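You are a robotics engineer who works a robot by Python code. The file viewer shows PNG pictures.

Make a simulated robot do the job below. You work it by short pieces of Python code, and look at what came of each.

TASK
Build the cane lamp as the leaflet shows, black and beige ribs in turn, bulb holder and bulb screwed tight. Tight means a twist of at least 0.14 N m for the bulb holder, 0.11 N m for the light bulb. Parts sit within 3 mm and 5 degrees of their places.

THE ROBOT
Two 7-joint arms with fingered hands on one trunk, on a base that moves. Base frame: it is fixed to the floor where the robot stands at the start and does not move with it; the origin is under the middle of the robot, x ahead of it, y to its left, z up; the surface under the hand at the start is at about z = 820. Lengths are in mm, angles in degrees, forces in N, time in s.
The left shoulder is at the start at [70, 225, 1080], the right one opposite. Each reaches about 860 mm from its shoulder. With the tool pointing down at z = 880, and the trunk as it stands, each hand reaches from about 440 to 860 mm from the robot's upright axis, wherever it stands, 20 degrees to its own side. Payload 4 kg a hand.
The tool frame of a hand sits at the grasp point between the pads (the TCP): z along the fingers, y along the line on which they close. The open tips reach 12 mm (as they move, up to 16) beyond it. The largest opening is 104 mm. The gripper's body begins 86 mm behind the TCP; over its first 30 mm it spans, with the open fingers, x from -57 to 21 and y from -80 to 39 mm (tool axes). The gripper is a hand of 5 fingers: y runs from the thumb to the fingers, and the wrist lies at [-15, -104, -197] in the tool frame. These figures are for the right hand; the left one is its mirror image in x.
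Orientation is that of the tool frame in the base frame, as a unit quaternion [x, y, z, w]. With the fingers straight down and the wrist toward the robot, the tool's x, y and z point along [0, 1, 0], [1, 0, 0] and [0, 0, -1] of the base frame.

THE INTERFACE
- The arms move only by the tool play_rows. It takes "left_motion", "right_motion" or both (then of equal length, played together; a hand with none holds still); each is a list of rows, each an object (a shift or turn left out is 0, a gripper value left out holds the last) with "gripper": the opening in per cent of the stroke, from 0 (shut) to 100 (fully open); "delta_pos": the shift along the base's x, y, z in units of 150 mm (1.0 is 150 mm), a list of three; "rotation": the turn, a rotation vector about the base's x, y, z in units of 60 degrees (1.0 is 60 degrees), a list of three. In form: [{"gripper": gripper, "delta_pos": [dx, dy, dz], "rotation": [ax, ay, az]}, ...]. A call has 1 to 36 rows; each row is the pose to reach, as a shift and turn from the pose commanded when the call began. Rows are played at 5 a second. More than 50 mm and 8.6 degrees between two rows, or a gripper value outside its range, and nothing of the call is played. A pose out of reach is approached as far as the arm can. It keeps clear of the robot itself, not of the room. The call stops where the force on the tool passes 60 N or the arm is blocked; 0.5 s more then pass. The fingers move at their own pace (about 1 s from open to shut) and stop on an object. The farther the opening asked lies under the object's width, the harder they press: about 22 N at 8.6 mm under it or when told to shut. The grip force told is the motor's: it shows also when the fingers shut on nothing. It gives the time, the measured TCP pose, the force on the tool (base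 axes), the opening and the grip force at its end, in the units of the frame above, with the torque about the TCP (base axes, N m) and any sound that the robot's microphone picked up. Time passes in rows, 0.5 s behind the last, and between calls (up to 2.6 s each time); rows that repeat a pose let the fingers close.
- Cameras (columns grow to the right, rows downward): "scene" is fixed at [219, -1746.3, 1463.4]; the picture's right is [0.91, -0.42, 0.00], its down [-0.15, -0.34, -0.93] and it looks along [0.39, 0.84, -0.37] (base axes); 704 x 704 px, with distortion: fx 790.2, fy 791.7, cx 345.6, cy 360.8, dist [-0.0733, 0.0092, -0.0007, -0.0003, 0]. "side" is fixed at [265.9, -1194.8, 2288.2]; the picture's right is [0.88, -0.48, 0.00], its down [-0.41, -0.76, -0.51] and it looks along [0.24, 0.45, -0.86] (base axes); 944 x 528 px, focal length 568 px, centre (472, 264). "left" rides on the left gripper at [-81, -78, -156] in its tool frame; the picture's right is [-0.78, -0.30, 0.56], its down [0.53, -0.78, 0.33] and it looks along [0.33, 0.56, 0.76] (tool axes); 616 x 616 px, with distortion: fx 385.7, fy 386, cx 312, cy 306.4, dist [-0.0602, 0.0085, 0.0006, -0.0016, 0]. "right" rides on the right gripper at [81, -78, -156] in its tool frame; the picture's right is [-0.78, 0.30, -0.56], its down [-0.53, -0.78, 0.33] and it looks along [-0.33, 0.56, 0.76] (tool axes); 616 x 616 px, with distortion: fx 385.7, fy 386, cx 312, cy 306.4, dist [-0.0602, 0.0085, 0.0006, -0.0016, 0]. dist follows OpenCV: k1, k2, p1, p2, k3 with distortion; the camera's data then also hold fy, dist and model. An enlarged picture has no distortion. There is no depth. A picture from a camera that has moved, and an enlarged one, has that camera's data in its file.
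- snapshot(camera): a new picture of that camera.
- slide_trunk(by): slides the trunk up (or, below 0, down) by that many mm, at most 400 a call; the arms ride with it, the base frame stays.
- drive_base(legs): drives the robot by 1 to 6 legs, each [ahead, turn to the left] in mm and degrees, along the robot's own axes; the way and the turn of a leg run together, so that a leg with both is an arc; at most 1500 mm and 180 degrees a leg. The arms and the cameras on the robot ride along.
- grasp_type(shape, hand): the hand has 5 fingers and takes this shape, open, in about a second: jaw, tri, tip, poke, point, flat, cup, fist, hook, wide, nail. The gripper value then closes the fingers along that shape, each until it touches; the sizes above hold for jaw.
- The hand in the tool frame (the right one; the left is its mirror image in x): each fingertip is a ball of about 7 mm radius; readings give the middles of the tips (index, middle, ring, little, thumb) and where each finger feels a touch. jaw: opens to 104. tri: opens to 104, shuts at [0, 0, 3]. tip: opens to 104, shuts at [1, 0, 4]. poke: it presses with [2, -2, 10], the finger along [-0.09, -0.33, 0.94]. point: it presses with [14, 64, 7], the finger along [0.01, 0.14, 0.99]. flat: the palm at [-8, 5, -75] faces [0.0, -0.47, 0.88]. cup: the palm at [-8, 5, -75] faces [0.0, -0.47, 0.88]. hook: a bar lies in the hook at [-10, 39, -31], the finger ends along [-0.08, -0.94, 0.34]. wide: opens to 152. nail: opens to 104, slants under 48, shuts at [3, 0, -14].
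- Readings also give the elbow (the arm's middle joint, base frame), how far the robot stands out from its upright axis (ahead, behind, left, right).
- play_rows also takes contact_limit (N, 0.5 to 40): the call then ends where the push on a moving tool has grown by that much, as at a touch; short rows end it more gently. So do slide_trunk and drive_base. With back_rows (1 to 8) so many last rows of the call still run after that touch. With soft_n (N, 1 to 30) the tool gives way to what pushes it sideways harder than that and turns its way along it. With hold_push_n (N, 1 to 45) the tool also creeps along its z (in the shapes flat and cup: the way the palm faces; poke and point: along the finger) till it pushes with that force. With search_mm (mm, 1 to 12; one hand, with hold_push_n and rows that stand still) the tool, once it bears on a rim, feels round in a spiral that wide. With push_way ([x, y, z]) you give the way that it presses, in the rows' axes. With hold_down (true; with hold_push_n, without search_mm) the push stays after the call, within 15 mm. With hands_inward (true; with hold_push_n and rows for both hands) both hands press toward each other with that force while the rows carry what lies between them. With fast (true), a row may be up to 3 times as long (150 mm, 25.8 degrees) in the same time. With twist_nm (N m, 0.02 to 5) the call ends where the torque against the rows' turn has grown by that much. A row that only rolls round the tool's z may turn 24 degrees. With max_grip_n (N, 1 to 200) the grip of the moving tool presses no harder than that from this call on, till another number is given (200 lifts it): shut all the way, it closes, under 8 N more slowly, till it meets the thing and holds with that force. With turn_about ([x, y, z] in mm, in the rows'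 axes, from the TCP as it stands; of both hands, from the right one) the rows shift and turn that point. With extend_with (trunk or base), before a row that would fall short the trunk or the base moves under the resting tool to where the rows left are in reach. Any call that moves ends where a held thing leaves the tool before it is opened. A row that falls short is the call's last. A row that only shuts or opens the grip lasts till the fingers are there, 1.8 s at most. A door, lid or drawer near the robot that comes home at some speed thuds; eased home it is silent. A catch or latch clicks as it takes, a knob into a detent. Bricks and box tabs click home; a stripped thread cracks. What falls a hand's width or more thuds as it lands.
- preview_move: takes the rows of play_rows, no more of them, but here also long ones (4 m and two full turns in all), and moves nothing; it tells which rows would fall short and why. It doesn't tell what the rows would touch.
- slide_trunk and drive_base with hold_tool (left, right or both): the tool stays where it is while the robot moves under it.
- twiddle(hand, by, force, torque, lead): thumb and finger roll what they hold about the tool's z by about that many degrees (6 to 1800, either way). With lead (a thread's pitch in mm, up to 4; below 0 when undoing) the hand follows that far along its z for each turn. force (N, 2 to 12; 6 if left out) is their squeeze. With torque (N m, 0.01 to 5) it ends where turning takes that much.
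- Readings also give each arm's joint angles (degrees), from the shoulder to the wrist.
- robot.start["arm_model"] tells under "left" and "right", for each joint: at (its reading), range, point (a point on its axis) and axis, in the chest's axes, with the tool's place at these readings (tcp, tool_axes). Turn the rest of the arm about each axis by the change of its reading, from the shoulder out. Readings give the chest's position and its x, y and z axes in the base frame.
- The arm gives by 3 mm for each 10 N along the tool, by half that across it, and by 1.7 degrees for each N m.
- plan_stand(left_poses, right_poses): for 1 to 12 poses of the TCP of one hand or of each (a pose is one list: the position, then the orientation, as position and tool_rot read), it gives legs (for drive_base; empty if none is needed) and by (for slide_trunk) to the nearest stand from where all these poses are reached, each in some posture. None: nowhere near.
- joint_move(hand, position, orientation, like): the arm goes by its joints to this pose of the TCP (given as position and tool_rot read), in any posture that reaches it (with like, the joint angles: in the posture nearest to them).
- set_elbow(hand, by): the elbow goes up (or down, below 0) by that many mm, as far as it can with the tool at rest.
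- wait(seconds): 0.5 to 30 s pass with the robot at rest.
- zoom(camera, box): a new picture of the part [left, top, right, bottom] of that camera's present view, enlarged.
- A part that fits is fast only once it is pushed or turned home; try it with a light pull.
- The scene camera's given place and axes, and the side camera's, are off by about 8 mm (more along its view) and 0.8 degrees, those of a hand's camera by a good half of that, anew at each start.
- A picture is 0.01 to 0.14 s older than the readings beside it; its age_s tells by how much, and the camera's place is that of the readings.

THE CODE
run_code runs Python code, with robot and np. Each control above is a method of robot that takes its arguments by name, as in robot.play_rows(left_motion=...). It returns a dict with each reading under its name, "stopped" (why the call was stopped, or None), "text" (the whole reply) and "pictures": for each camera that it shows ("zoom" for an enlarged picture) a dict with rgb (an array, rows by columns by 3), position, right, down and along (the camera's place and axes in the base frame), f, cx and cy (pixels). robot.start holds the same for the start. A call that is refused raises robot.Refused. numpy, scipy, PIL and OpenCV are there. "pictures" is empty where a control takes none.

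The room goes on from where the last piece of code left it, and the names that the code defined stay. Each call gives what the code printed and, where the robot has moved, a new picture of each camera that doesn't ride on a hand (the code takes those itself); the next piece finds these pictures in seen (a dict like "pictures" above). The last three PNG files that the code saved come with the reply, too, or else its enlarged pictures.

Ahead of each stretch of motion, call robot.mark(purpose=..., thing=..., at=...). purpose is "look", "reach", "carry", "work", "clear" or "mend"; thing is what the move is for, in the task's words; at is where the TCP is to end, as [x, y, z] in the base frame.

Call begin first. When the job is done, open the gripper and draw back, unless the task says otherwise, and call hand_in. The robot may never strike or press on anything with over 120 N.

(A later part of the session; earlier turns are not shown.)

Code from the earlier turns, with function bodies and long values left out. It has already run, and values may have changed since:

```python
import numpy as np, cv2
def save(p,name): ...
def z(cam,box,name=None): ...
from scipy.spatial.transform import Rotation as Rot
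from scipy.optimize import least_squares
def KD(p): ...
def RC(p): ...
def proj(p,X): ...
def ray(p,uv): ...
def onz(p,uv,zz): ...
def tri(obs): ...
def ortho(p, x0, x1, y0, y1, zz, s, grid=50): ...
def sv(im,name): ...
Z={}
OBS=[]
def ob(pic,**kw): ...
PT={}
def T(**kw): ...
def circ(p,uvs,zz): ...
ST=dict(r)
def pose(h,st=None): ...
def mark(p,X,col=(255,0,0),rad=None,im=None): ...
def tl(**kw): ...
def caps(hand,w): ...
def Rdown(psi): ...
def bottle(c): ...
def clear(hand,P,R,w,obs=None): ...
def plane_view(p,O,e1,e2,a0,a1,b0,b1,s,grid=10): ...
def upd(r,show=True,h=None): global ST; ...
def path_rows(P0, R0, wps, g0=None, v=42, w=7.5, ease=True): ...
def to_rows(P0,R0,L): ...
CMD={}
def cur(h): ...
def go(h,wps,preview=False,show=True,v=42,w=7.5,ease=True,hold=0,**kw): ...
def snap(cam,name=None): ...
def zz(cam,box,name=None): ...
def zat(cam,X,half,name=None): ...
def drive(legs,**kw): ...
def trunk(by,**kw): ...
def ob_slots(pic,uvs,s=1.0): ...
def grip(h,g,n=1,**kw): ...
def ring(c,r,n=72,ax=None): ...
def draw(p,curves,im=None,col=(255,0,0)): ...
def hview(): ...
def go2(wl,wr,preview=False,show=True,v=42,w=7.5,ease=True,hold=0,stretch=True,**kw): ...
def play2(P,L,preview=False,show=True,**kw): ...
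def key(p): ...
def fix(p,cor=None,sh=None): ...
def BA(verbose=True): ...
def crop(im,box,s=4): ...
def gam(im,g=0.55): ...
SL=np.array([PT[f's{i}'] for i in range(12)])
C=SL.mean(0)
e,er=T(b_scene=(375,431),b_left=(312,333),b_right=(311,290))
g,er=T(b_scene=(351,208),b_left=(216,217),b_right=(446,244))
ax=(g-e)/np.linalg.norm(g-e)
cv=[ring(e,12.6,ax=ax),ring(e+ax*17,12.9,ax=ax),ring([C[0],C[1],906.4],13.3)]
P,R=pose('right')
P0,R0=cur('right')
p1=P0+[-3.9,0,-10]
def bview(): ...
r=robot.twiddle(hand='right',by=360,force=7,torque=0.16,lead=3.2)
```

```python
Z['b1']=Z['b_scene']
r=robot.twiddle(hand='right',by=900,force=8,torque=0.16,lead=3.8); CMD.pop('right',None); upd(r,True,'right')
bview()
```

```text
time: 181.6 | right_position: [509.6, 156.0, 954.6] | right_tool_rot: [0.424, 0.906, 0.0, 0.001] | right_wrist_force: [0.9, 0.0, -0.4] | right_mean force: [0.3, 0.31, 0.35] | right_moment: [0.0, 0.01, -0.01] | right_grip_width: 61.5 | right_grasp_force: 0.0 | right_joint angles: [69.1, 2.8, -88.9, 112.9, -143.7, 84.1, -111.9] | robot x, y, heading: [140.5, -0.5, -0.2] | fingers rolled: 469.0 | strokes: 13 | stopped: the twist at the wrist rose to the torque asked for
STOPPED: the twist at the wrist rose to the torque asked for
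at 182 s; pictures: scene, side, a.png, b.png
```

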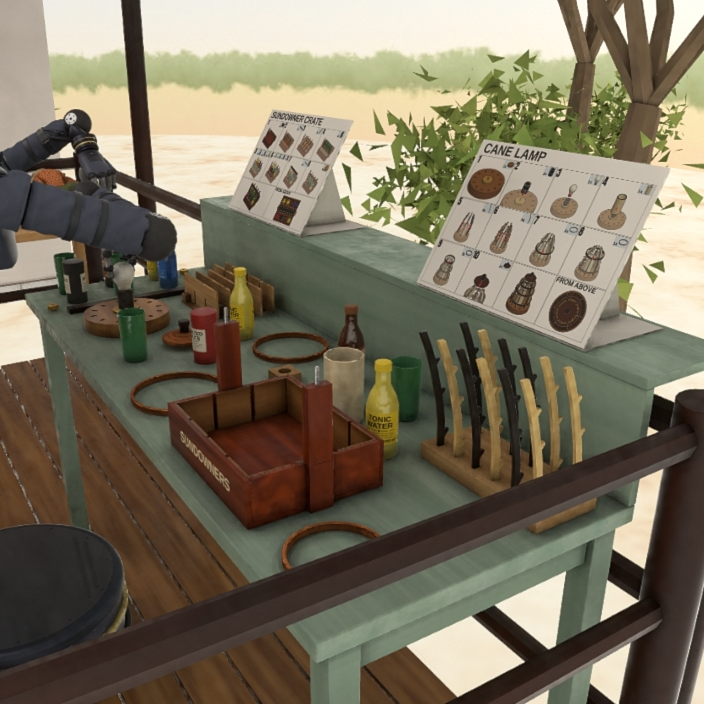

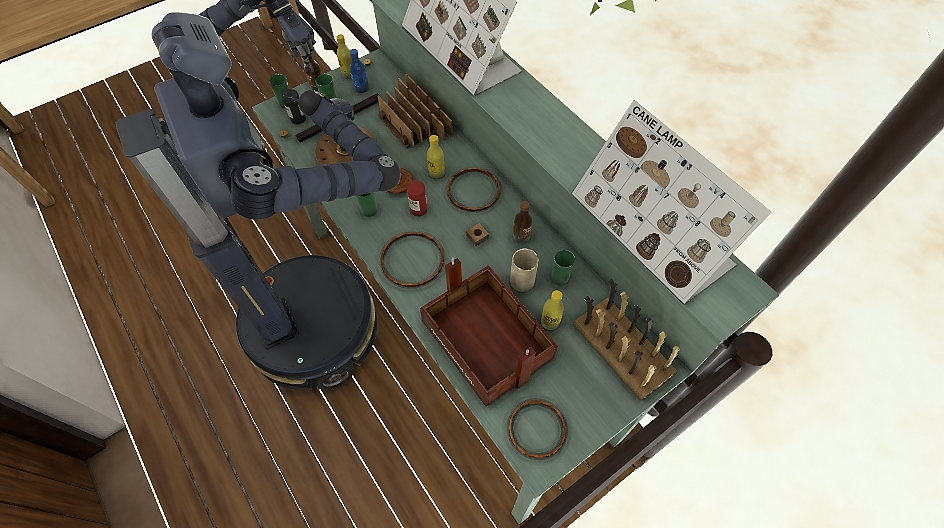

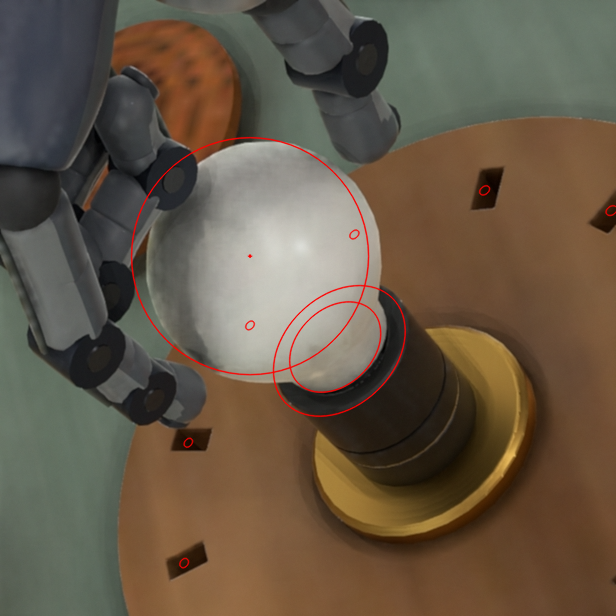

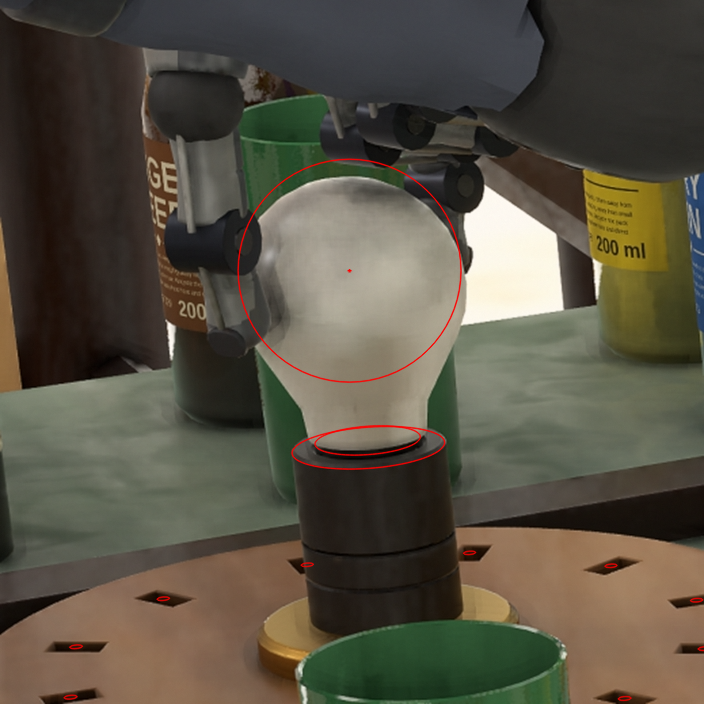

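```python
P0,R0=pose('right')
go('right',[dict(p=P0+[0,-1,-3.5])],show=False,ease=False)
r=grip('right',0,max_grip_n=12); m0=np.array(r['right_moment'])
P0,R0=cur('right')
r=go('right',[dict(R=Rot.from_euler('z',-14,degrees=True).as_matrix()@R0)],w=1.0,ease=False,twist_nm=0.17)
r=robot.wait(seconds=0.5); upd(r,True,'right')
```

```text
time: 183.5 | right_position: [509.1, 154.4, 949.8] | right_tool_rot: [0.424, 0.906, 0.0, 0.0] | right_wrist_force: [0.3, -0.6, 0.8] | right_mean force: [0.61, 0.24, 2.2] | right_moment: [-0.02, 0.0, -0.03] | right_grip_width: 48.5 | right_grasp_force: 12.0 | right_touch: [[0.4, 26.8, 2.6], -, -, -, [0.4, -27.0, 1.5]] | right_joint angles: [68.9, 3.2, -89.2, 112.9, -144.1, 83.6, -112.0] | right joints allow a turn about the tool's z of: [70.0, -50.0] | robot x, y, heading: [140.5, -0.5, -0.2]
[1.3, 31.3, 3.9] [-0.3, -32.4, 2.2]
time: 185.3 | right_position: [508.7, 154.3, 949.7] | right_tool_rot: [0.456, 0.89, 0.001, 0.0] | right_wrist_force: [0.5, 1.1, 1.1] | right_moment: [0.01, -0.03, 0.26] | right_grip_width: 48.0 | right_grasp_force: 11.9 | right_touch: [[0.3, 26.7, 3.5], -, -, -, [-1.7, -27.6, 1.4]] | right_joint angles: [68.5, 2.1, -89.4, 112.9, -145.5, 86.7, -107.9] | right joints allow a turn about the tool's z of: [70.0, -50.0] | robot x, y, heading: [140.5, -0.5, -0.2] | stopped in row 6 (right hand): the torque grew by the amount asked; the commanded pose is now the measured one
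STOPPED: stopped in row 6 (right hand): the torque grew by the amount asked; the commanded pose is now the measured one
time: 185.8 | right_position: [508.7, 154.3, 949.7] | right_tool_rot: [0.456, 0.89, 0.0, 0.001] | right_wrist_force: [0.4, 2.0, 0.6] | right_mean force: [1.35, 1.0, 0.17] | right_moment: [0.05, -0.02, 0.27] | right_grip_width: 48.0 | right_grasp_force: 12.1 | right_touch: [[1.2, 27.3, 2.6], -, -, -, [-0.8, -27.8, 1.9]] | right_joint angles: [68.5, 2.2, -89.3, 112.9, -145.4, 86.6, -108.0] | robot x, y, heading: [140.5, -0.5, -0.2]
at 186 s; pictures: scene, side
```

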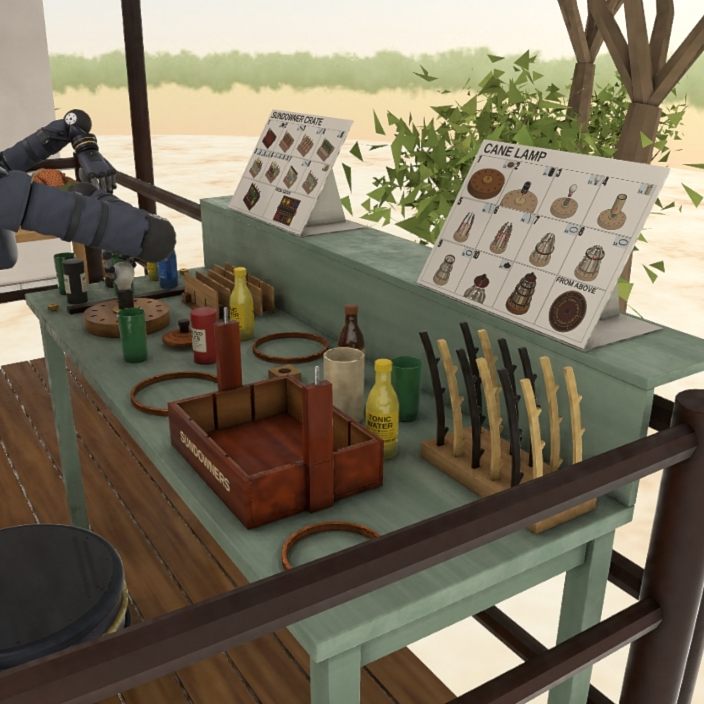

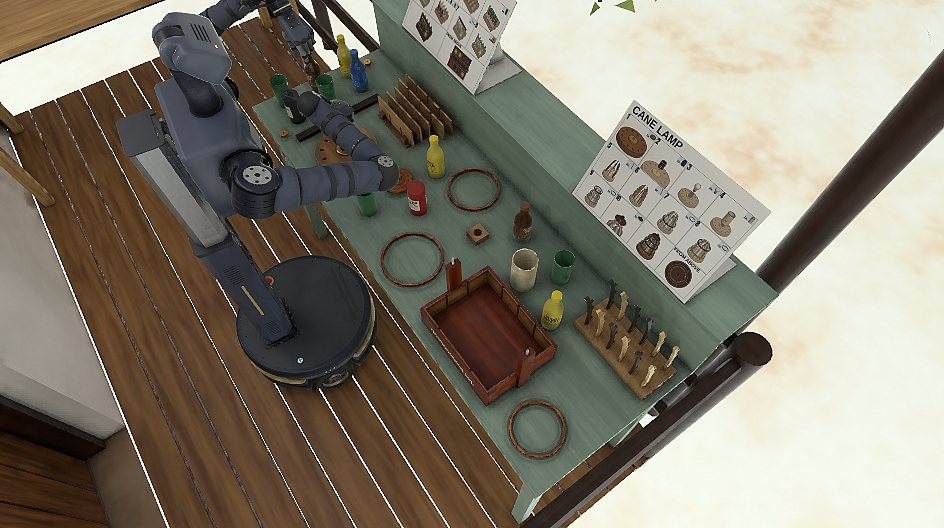

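```python
robot.mark(purpose='clear',thing='light bulb',at=[C[0],C[1],1010])
r=grip('right',68)
tb,e=T(mid_side=(654,361),bulb_scene=(551,262),Ra1=(499,221)); print(tb,e)
print(circ(Z['Ra1'],[(447,207),(490,162),(550,232),(508,281),(460,175),(535,268)],tb[2]),circ(Z['Ra1'],[(453,208),(491,167),(545,232),(507,276)],tb[2]))
Z['t_scene']=zat('scene',tb-[0,0,55],50); Z['t_side']=zat('side',tb-[0,0,55],33)
cv=[ring(tb,36.5),ring(tb,33.2),ring([tb[0],tb[1],820.5],36.5)]
sv(draw(Z['t_scene'],cv),'a.png'); sv(draw(Z['t_side'],cv),'b.png'); sv(draw(Z['Ra1'],cv),'c.png')
```

```text
time: 187.3 | right_position: [508.2, 153.1, 951.1] | right_tool_rot: [0.46, 0.888, 0.001, 0.0] | right_wrist_force: [-0.3, -0.6, 2.6] | right_mean force: [0.27, 0.31, 0.59] | right_moment: [0.04, -0.04, -0.03] | right_grip_width: 73.8 | right_grasp_force: 0.1 | right_touch: [-, [-7.7, 2.7, -25.4], -, -, -] | right_joint angles: [68.5, 2.0, -89.3, 112.9, -145.5, 87.1, -107.6] | right joints allow a turn about the tool's z of: [70.0, -50.0] | robot x, y, heading: [140.5, -0.5, -0.2]
[0.1, 43.5, 3.9] [0.2, -44.2, 2.8]
[ 775.7 -548.2  943.3] [0.4, 0.9, 0.9]
(array([ 775.4, -548.4,   35.7]), np.float64(0.7241089369787161)) (array([ 775.3, -548.7,   32.5]), np.float64(0.17441925752288512))
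at 187 s; pictures: scene, side, a.png, b.png, c.png
```

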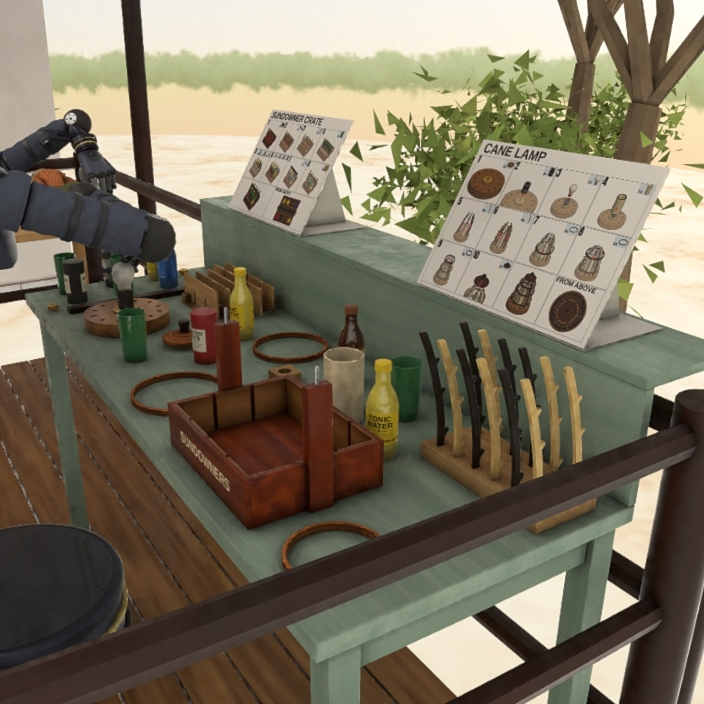

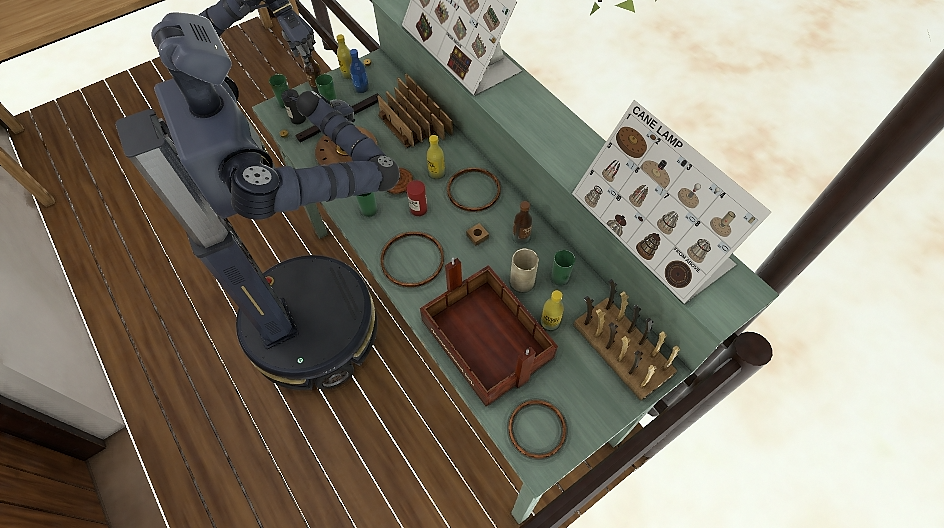

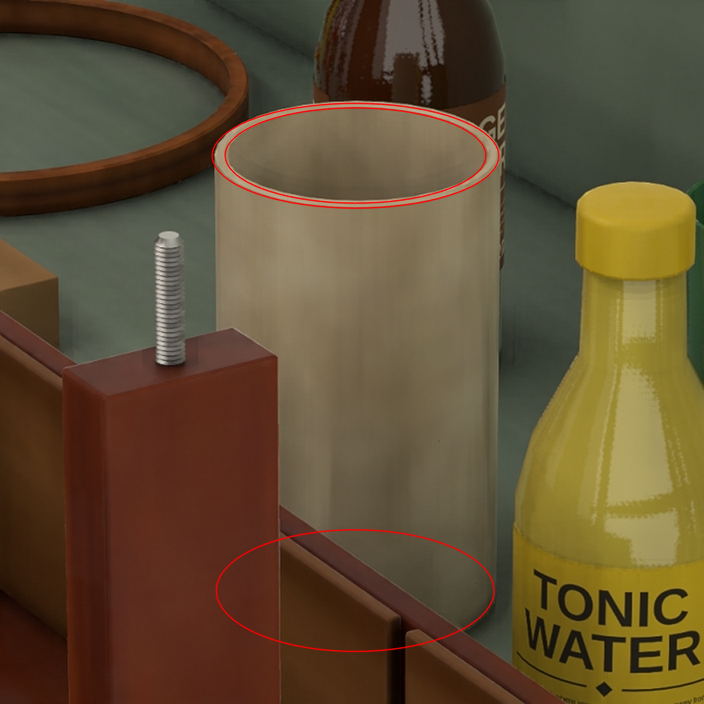

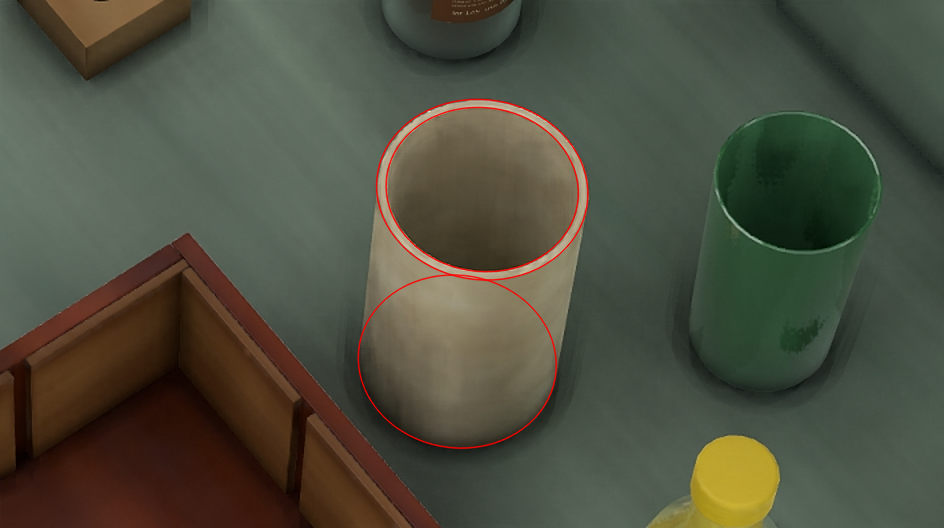

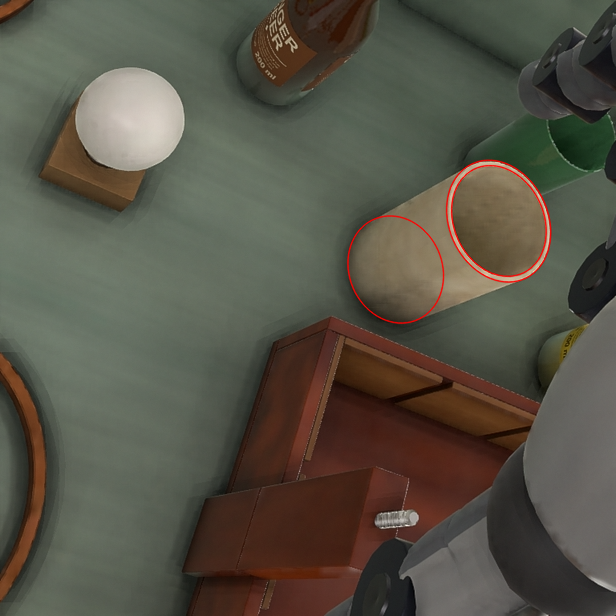

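```python
robot.mark(purpose='reach',thing='shade tube',at=[tb[0],tb[1],934])
CMD.pop('right',None); P0,R0=cur('right'); Rt=Rdown(-8)
wp=[dict(p=P0+[0,0,75],blend=30,v=30),dict(p=[740,-330,1060],R=Rdown(5),g=86,blend=100),dict(p=[tb[0]-0.5,tb[1],1030],R=Rt,blend=45),dict(p=[tb[0]-0.5,tb[1],934],v=22)]
r=go('right',wp,preview=True)
if 'every row is in reach' in r['text']:
    go('right',wp); print(ST['right_elbow'])
    Z['t_right']=zat('right',tb,130); sv(draw(Z['t_right'],cv),'a.png'); Z['t_scene']=zat('scene',tb,60,'b.png')
```

```text
26 rows; every row is in reach
right fingertips at the last pose, as now bent (base frame): [[818.0, -554.0, 929.0], [771.0, -556.0, 981.0], [765.0, -571.0, 990.0], [763.0, -582.0, 995.0], [732.0, -542.0, 930.0]]
time: 192.9 | right_position: [777.8, -549.2, 931.9] | right_tool_rot: [0.754, 0.657, 0.001, -0.001] | right_wrist_force: [0.7, -0.7, -0.5] | right_moment: [-0.01, 0.02, 0.03] | right_grip_width: 92.5 | right_grasp_force: 0.1 | right_joint angles: [81.8, 63.7, -97.0, 60.5, -90.1, 38.8, -173.2] | right joints allow a turn about the tool's z of: [100.0, 0.0] | robot x, y, heading: [140.5, -0.5, -0.2]
[371.4, -509.7, 1208.3]
at 193 s; pictures: scene, side, a.png, b.png
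```

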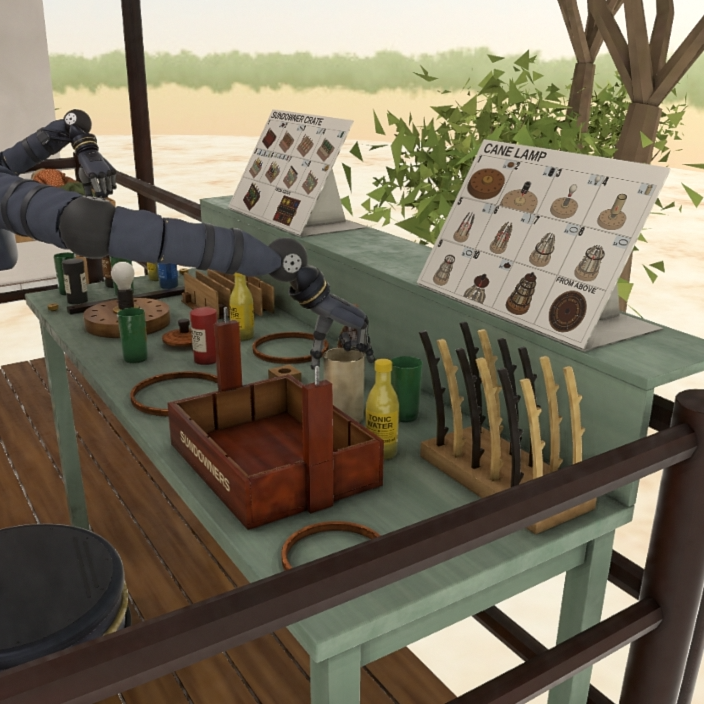

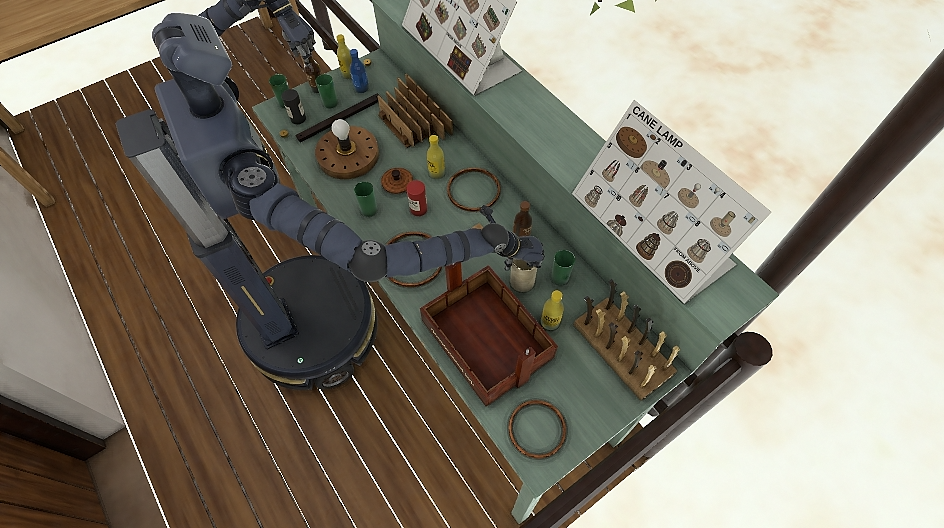

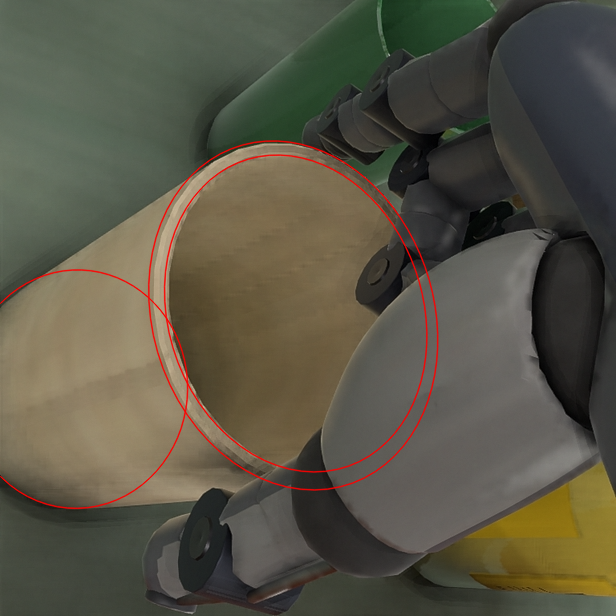

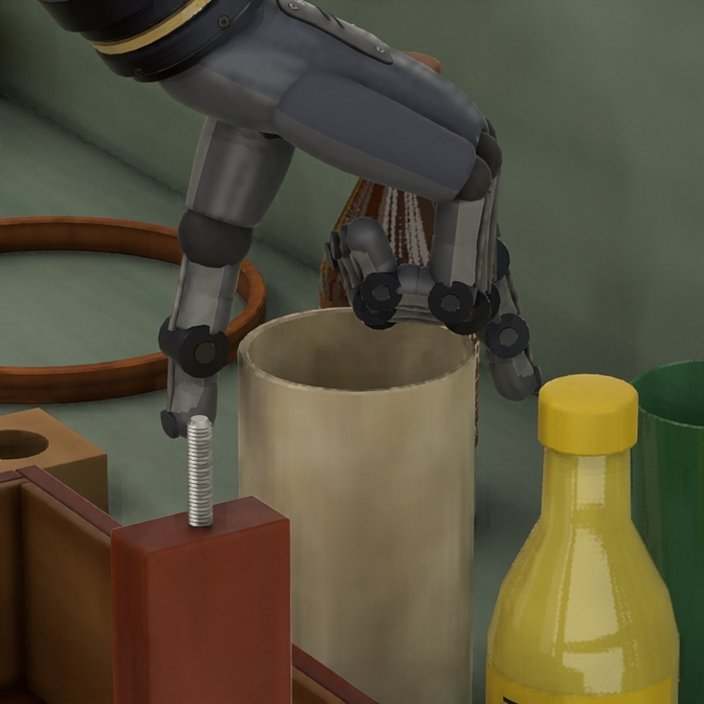

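```python
def sync(h,k=0.6):
    if h in CMD:
        P,R=pose(h); Pc,Rc=CMD[h]
        CMD[h]=(Pc+k*(P-Pc),Rot.from_rotvec(k*Rot.from_matrix(R@Rc.T).as_rotvec()).as_matrix()@Rc)
sync('right',0.9)
go('right',[dict(p=[tb[0],tb[1],935.5],R=Rt,g=78)],ease=False,show=False)
r=grip('right',0,max_grip_n=12)
Z['t_right']=zat('right',tb,130); sv(draw(Z['t_right'],cv),'a.png'); Z['t_scene']=zat('scene',tb,60); sv(draw(Z['t_scene'],cv),'b.png')
```

```text
time: 194.7 | right_position: [774.3, -548.0, 936.7] | right_tool_rot: [0.754, 0.657, -0.002, 0.001] | right_wrist_force: [-1.0, -0.5, 0.3] | right_mean force: [0.26, 0.3, 0.3] | right_moment: [0.0, 0.01, 0.02] | right_grip_width: 66.4 | right_grasp_force: 12.0 | right_touch: [[1.8, 37.6, 3.0], -, -, -, [-0.7, -34.4, 3.4]] | right_joint angles: [82.4, 64.1, -97.1, 61.5, -91.4, 39.5, -172.1] | right joints allow a turn about the tool's z of: [100.0, 0.0] | robot x, y, heading: [140.5, -0.5, -0.2]
[0.9, 42.6, 4.0] [-0.5, -40.0, 2.8]
at 195 s; pictures: scene, side, a.png, b.png
```

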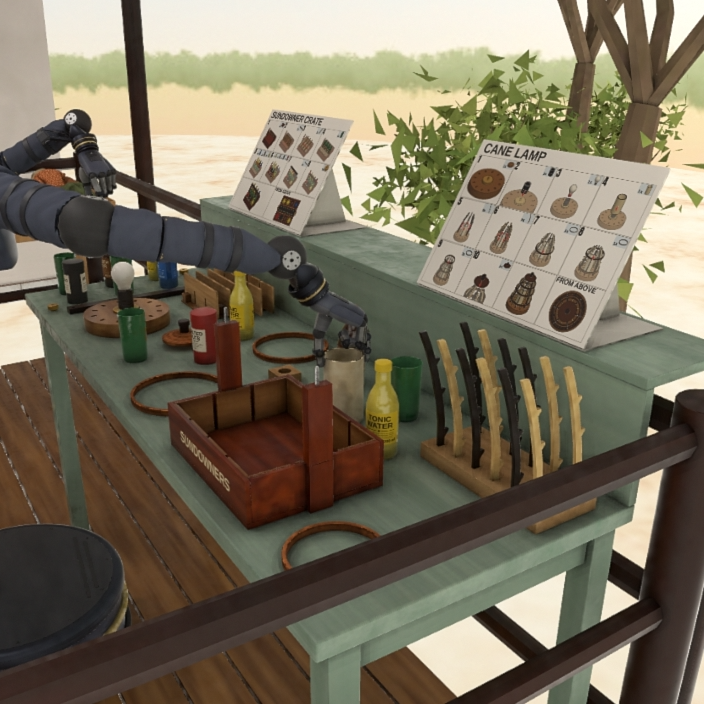

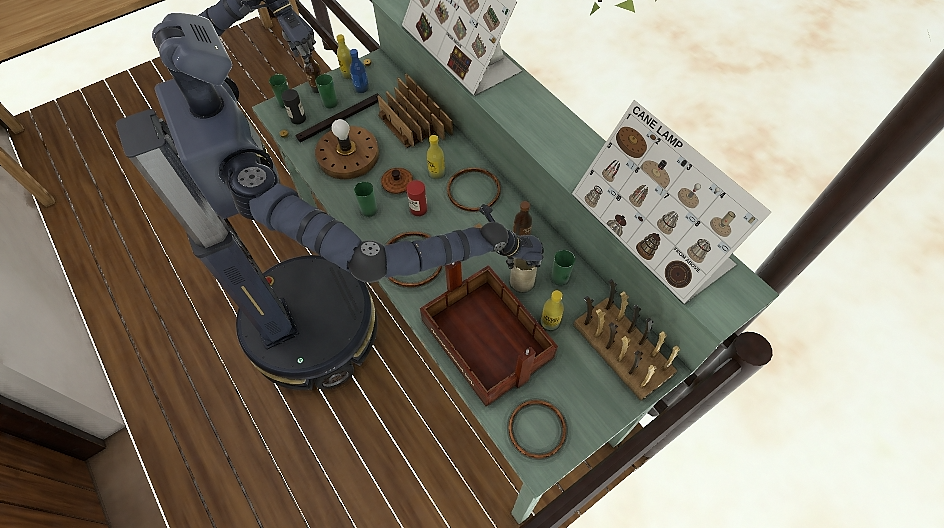

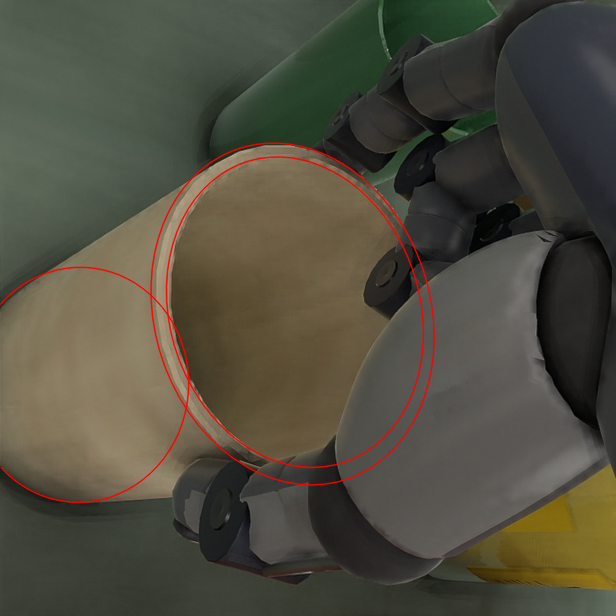

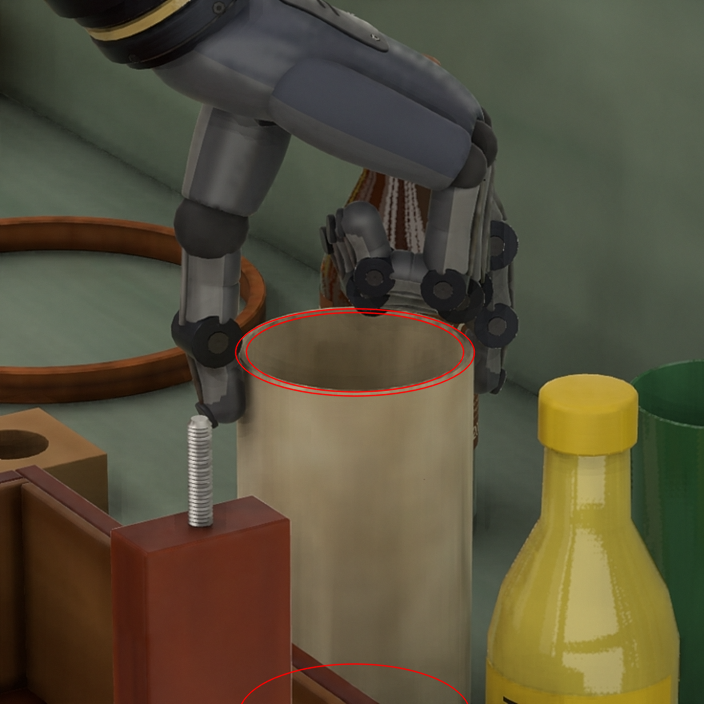

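```python
robot.mark(purpose='carry',thing='shade tube',at=[C[0],C[1],969])
Rb=Rdown(45); tgt=np.array([C[0]-1,C[1],1102])-1.3*Rb[:,1]
P0,R0=cur('right')
wp=[dict(p=P0+[0,0,90],v=25,blend=40),dict(p=[720,-330,1115],R=Rdown(5),blend=100),dict(p=tgt+[12,-30,18],R=Rb,blend=25),dict(p=tgt,v=20)]
r=go('right',wp,preview=True)
if 'every row is in reach' in r['text']:
    go('right',wp); print(ST['right_elbow'])
    P,R=pose('right'); zb=P[2]-116
    cv=[ring([C[0],C[1],zb],36),ring([C[0],C[1],zb+123],36),ring([C[0],C[1],853],32.5)]
    Z['t_left']=zat('left',[C[0],C[1],1000],190); Z['t_scene']=zat('scene',[C[0],C[1],1000],60); Z['t_right']=zat('right',[C[0],C[1],1040],170)
    for n,k in zip('abc',('t_left','t_scene','t_right')): sv(draw(Z[k],cv),n+'.png')
```

```text
25 rows; every row is in reach
right fingertips at the last pose, as now bent (base frame): [[536.0, 184.0, 1099.0], [510.0, 145.0, 1152.0], [519.0, 132.0, 1161.0], [526.0, 123.0, 1167.0], [478.0, 126.0, 1100.0]]
time: 200.2 | right_position: [507.0, 155.2, 1103.0] | right_tool_rot: [0.386, 0.923, -0.002, 0.001] | right_wrist_force: [-0.1, -0.5, -1.0] | right_moment: [-0.03, -0.01, 0.0] | right_grip_width: 65.3 | right_grasp_force: 12.0 | right_touch: [[-0.4, 36.9, 3.6], -, -, -, [-1.6, -34.1, 2.9]] | right_joint angles: [105.2, 3.9, -89.4, 114.0, -110.6, 71.7, -107.7] | right joints allow a turn about the tool's z of: [80.0, -40.0] | robot x, y, heading: [140.5, -0.5, -0.2]
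[527.7, -227.8, 1320.4]
at 200 s; pictures: scene, side, a.png, b.png, c.png
```

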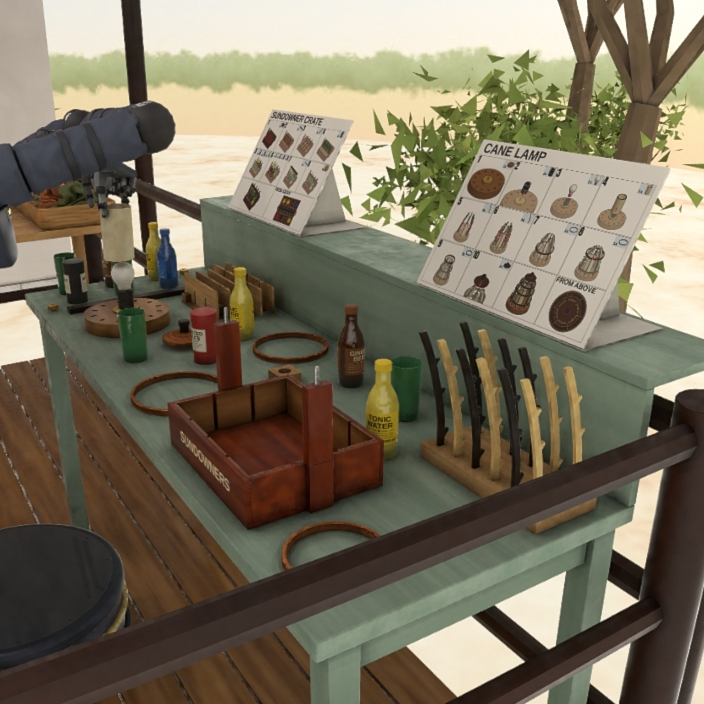

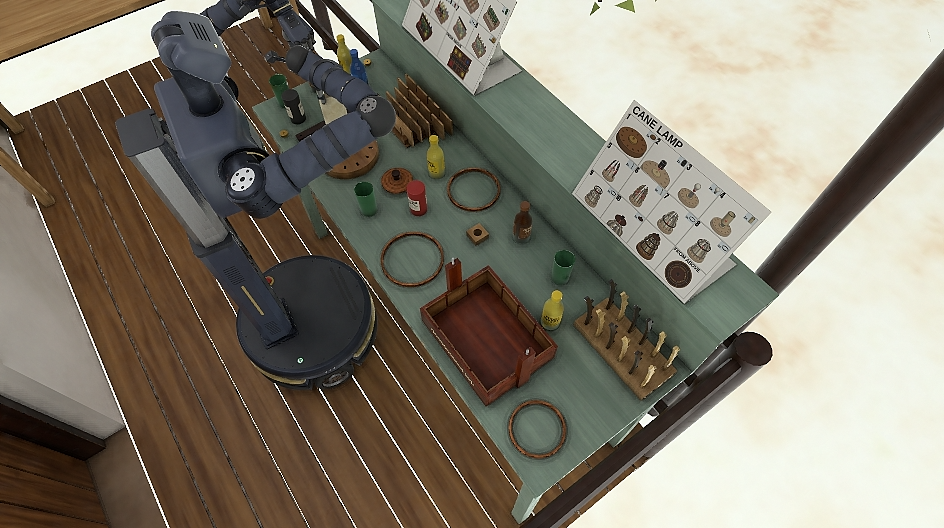

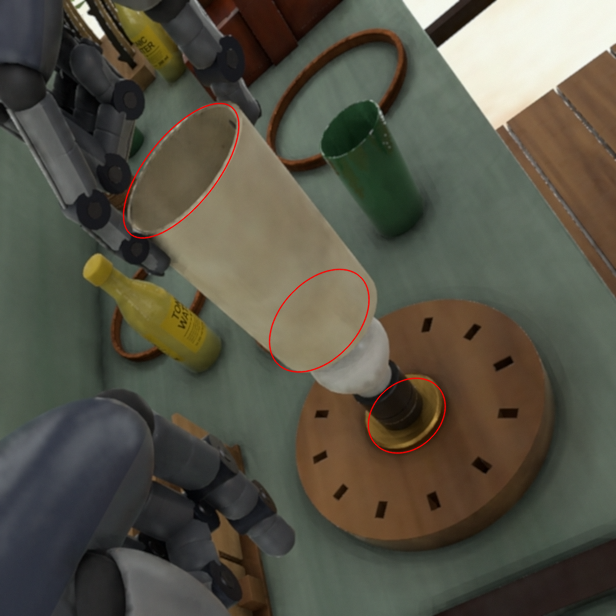

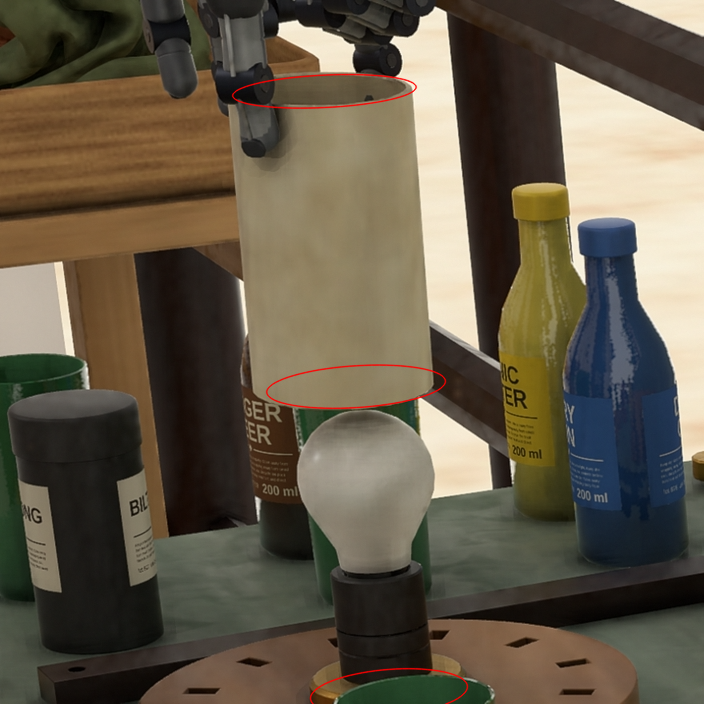

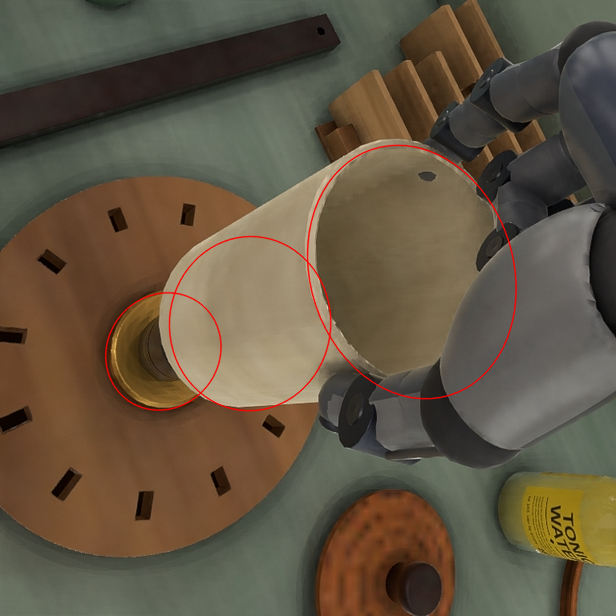

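```python
from scipy.ndimage import map_coordinates, gaussian_filter
def edgefit(pics,model,x0,wins=(12,8,5,3,3),prior=None,sig=1.0,minc=4):
    # model(x,q)-> (points Nx3, tangents Nx3); the count must not change with x
    x=np.array(x0,float); Q=[fix(p) for p in pics]
    IM=[np.stack([gaussian_filter(p['rgb'][...,c].astype(float)**0.7*5.3,sig) for c in range(3)],0) for p in pics]
    for wn in wins:
        data=[]
        for q,im in zip(Q,IM):
            X,Tn,*m=model(x,q); uv=proj(q,X); t=proj(q,X+0.2*Tn)-uv; t/=np.linalg.norm(t,axis=1,keepdims=True)+1e-12; n=np.c_[-t[:,1],t[:,0]]
            s=np.arange(-wn-1,wn+1.01,0.25); pts=uv[:,None]+s[None,:,None]*n[:,None]
            pr=0
            for dt in (-2,0,2):
                pp=pts+dt*t[:,None]; pr=pr+np.stack([map_coordinates(c,[pp[...,1],pp[...,0]],order=1,mode='nearest') for c in im],-1)/3
            g=np.linalg.norm(pr[:,8:]-pr[:,:-8],axis=-1)/2; sm=s[4:-4]
            k=np.argmax(g*np.exp(-0.5*(sm/(wn*0.9))**2),1); gm=g[np.arange(len(k)),k]
            ok=(gm>minc)&(k>0)&(k<len(sm)-1)&(uv[:,0]>2)&(uv[:,1]>2)&(uv[:,0]<im.shape[2]-3)&(uv[:,1]<im.shape[1]-3)
            if m: ok&=m[0]
            data.append((uv+sm[k][:,None]*n,n,ok))
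        def res(y):
            r=[(((proj(q,model(y,q)[0])-e)*n).sum(1))[ok] for q,(e,n,ok) in zip(Q,data)]
            if prior is not None: r.append((y-x0)/prior)
            return np.concatenate(r)
        s_=least_squares(res,x,loss='cauchy',f_scale=max(0.7,wn/4)); x=s_.x
    return x,dict(n=len(s_.fun),med=round(float(np.median(np.abs(s_.fun))),2),inl=round(float(np.mean(np.abs(s_.fun)<1.5)),2))
def tilt(a,b): return Rot.from_rotvec(np.radians([a,b,0])).as_matrix()
TT=np.linspace(0,2*np.pi,60,endpoint=False); CIR=np.c_[np.cos(TT),np.sin(TT),0*TT]; TAN=np.c_[-np.sin(TT),np.cos(TT),0*TT]
def tube_model(x,q,r=36.1,h=123):
    c=x[:3];Rm=tilt(x[3],x[4]); ax=Rm[:,2]; d=q['position']-c; dp=d-ax*(d@ax); D=np.linalg.norm(dp); e1=dp/D; e2=np.cross(ax,e1); a=np.arccos(r/D)
    th=np.linspace(-a*0.9,a*0.9,30); X=[c+r*(np.cos(th)[:,None]*e1+np.sin(th)[:,None]*e2)]; Tn=[-np.sin(th)[:,None]*e1+np.cos(th)[:,None]*e2]
    th=np.linspace(a,2*np.pi-a,30); X+=[c+h*ax+r*(np.cos(th)[:,None]*e1+np.sin(th)[:,None]*e2)]; Tn+=[-np.sin(th)[:,None]*e1+np.cos(th)[:,None]*e2]
    for sg in (1,-1):
        X.append(c+r*(np.cos(a)*e1+sg*np.sin(a)*e2)+np.linspace(4,h-20,20)[:,None]*ax); Tn.append(np.tile(ax,(20,1)))
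    return np.vstack(X),np.vstack(Tn)
def dots(p,X,im=None):
    im=p['rgb'].copy() if im is None else im
    for uv in proj(fix(p),X): cv2.circle(im,tuple(int(round(v*16)) for v in np.clip(uv,-1e4,1e4)),14,(255,0,0),-1,cv2.LINE_AA,4)
    return im
def slots_auto(p,add=True,which=range(12),win=7):
    # find the slot mouths near their predicted place, on the base's top plane
    out=[]
    for i in which:
        a=np.radians(64.9-30*i); e1=np.array([np.cos(a),np.sin(a),0]); e2=np.array([-e1[1],e1[0],0])
        def md(x,q):
            c=SL[i]+[x[0],x[1],0]; t=np.linspace(-0.8,0.8,6)[:,None]
            X=np.vstack([c+e1*6.9*t+e2*3.9,c+e1*6.9*t-e2*3.9,c+e2*3.9*t[1:-1]+e1*6.9,c+e2*3.9*t[1:-1]-e1*6.9])
            return X,np.vstack([np.tile(e1,(12,1)),np.tile(e2,(8,1))])
        x,inf=edgefit([p],md,[0,0],wins=(win,4,3),prior=np.array([20,20.]),minc=3)
        if inf['n']>=18 and inf['inl']>0.8:
            out.append((i,np.round(x,1).tolist()))
            if add: OBS.append((p,f's{i}',proj(fix(p),SL[i]+[x[0],x[1],0])[0],1.0))
    return out
print(slots_auto(Z['t_right'],which=[0,3,4,5,6,7,8,9,10,11]),slots_auto(Z['t_left'],win=5,which=[0,1,2,3,6,7,8,9,10,11]))
s=BA(); SL=np.array([PT[f's{i}'] for i in range(12)]); C=SL.mean(0); print(C)
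pics=[Z[k] for k in ('t_left','t_scene','t_right')]
x,inf=edgefit(pics,tube_model,[C[0]-5,C[1]+1,zb,0,2]); print(x,inf,x[:2]-C[:2])
for n,p in zip('abc',pics): sv(dots(p,tube_model(x,fix(p))[0]),n+'.png')
```

```text
[(0, [1.6, 0.5]), (4, [1.4, 0.3]), (5, [1.0, 0.4]), (6, [1.1, 0.4]), (7, [1.1, 0.8]), (10, [1.8, 0.7]), (11, [1.6, 0.7])] [(0, [-0.1, -1.3]), (1, [-0.1, -1.4]), (2, [0.1, -1.2]), (3, [-0.2, -1.5]), (6, [0.0, -0.8]), (7, [0.0, -0.8]), (8, [0.1, -1.2]), (9, [-0.1, -1.1]), (10, [0.0, -1.2]), (11, [0.0, -1.1])]
cost 46.0 n 281
scene [5.35, 1.84, 4.52, -0.08, 0.28, 0.03]
side [-0.34, 0.26, -2.47, -0.01, -0.22, 0.26]
left [-0.61, 0.33, -6.41, 0.21, -0.24, 0.1]
right [1.74, -1.31, -6.79, -0.06, -0.35, -0.03]
outliers [('side', 'blkNR', [-0.3, 3.2]), ('left', 'blkNL', [-3.2, -0.4])]
[509.9 153.6 853.3]
[505.5 156.6 986.8   0.8   1. ] {'n': 268, 'med': 0.49, 'inl': 0.92} [-4.4  2.9]
at 200 s; pictures: a.png, b.png, c.png
```

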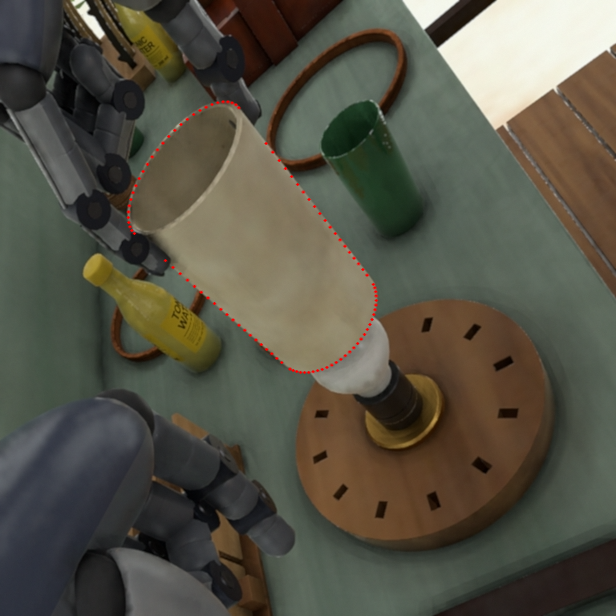

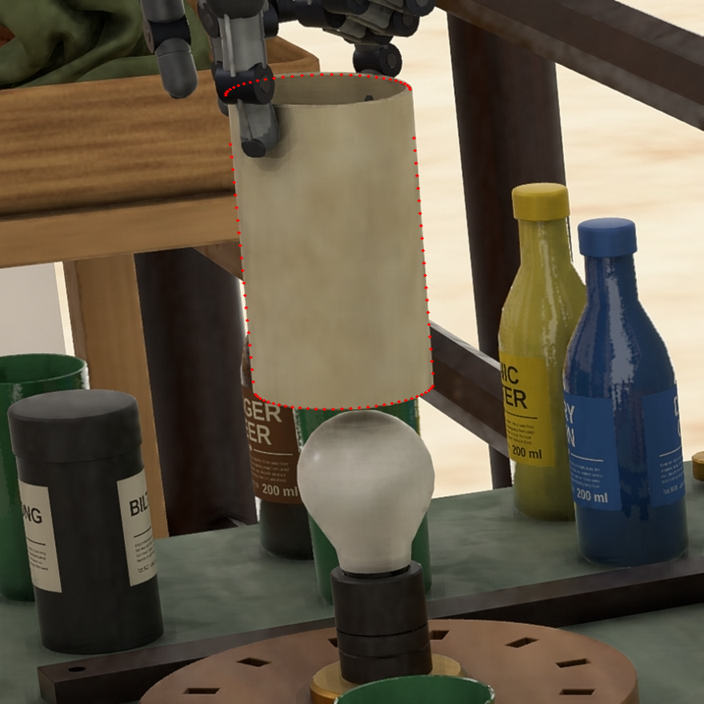

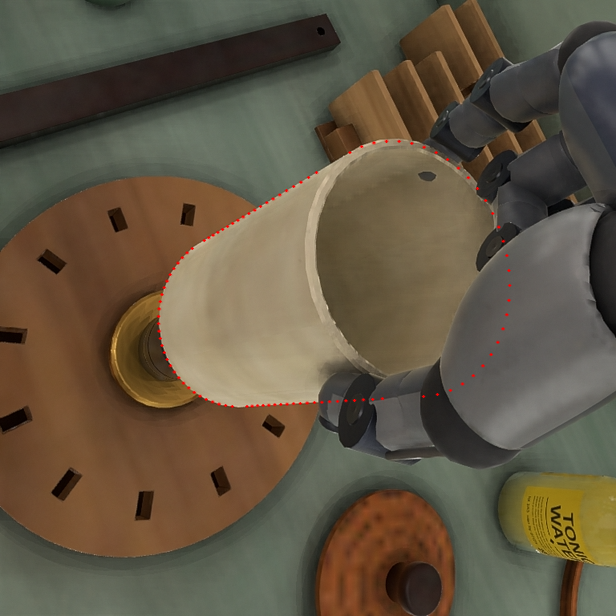

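```python
def rigid(h,pt_now,pt_want,dR):
    P0,R0=cur(h); return np.array(pt_want)+dR@(P0-np.array(pt_now)),dR@R0
sync('right',0.5)
dR=tilt(x[3],x[4]).T
p1,R1=rigid('right',x[:3],[C[0],C[1],972],dR)
go('right',[dict(p=p1,R=R1,v=10,blend=4),dict(p=p1+[0,0,-104],v=18)])
def tubefit(zb):
    Z['t_left']=zat('left',[C[0],C[1],zb+50],120); Z['t_scene']=zat('scene',[C[0],C[1],zb+50],48); Z['t_right']=zat('right',[C[0],C[1],zb+50],190)
    print(slots_auto(Z['t_right'],which=[0,4,5,6,7,8,9,10,11]),slots_auto(Z['t_left'],which=[0,1,2,7,8,9,10,11]))
    BA(False); pics=[Z[k] for k in ('t_left','t_scene','t_right')]
    x,inf=edgefit(pics,tube_model,[C[0],C[1],zb,0,0]); print(x,inf,x[:2]-np.mean([PT[f's{i}'] for i in range(12)],0)[:2])
    for n,p in zip('abc',pics): sv(dots(p,tube_model(x,fix(p))[0]),n+'.png')
    return x
x=tubefit(868)
```

```text
time: 202.2 | right_position: [509.6, 152.6, 984.3] | right_tool_rot: [0.382, 0.924, -0.001, 0.01] | right_wrist_force: [-0.8, -0.9, -0.5] | right_moment: [-0.02, -0.02, -0.02] | right_grip_width: 64.7 | right_grasp_force: 12.1 | right_touch: [[0.4, 36.8, 3.4], -, -, -, [-1.9, -33.7, 3.1]] | right_joint angles: [94.1, 1.9, -102.9, 114.5, -129.5, 66.7, -100.7] | right joints allow a turn about the tool's z of: [80.0, -40.0] | robot x, y, heading: [140.5, -0.5, -0.2]
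[(0, [-0.8, 0.4]), (5, [-1.2, -0.2]), (6, [-1.3, -0.1]), (7, [-1.2, 0.3]), (8, [-1.1, 0.2]), (9, [-1.0, 0.7]), (10, [-0.9, 0.7]), (11, [-0.8, 0.6])] [(0, [-1.0, -0.7]), (1, [-1.0, -0.7]), (2, [-0.9, -0.6]), (7, [-0.9, -0.4]), (8, [-0.6, -0.5]), (9, [-0.8, -0.4]), (10, [-0.8, -0.6]), (11, [-0.8, -0.7])]
[509.4 155.  869.2   0.2   0.7] {'n': 267, 'med': 0.63, 'inl': 0.82} [-0.3  1.4]
at 202 s; pictures: scene, side, a.png, b.png, c.png
```

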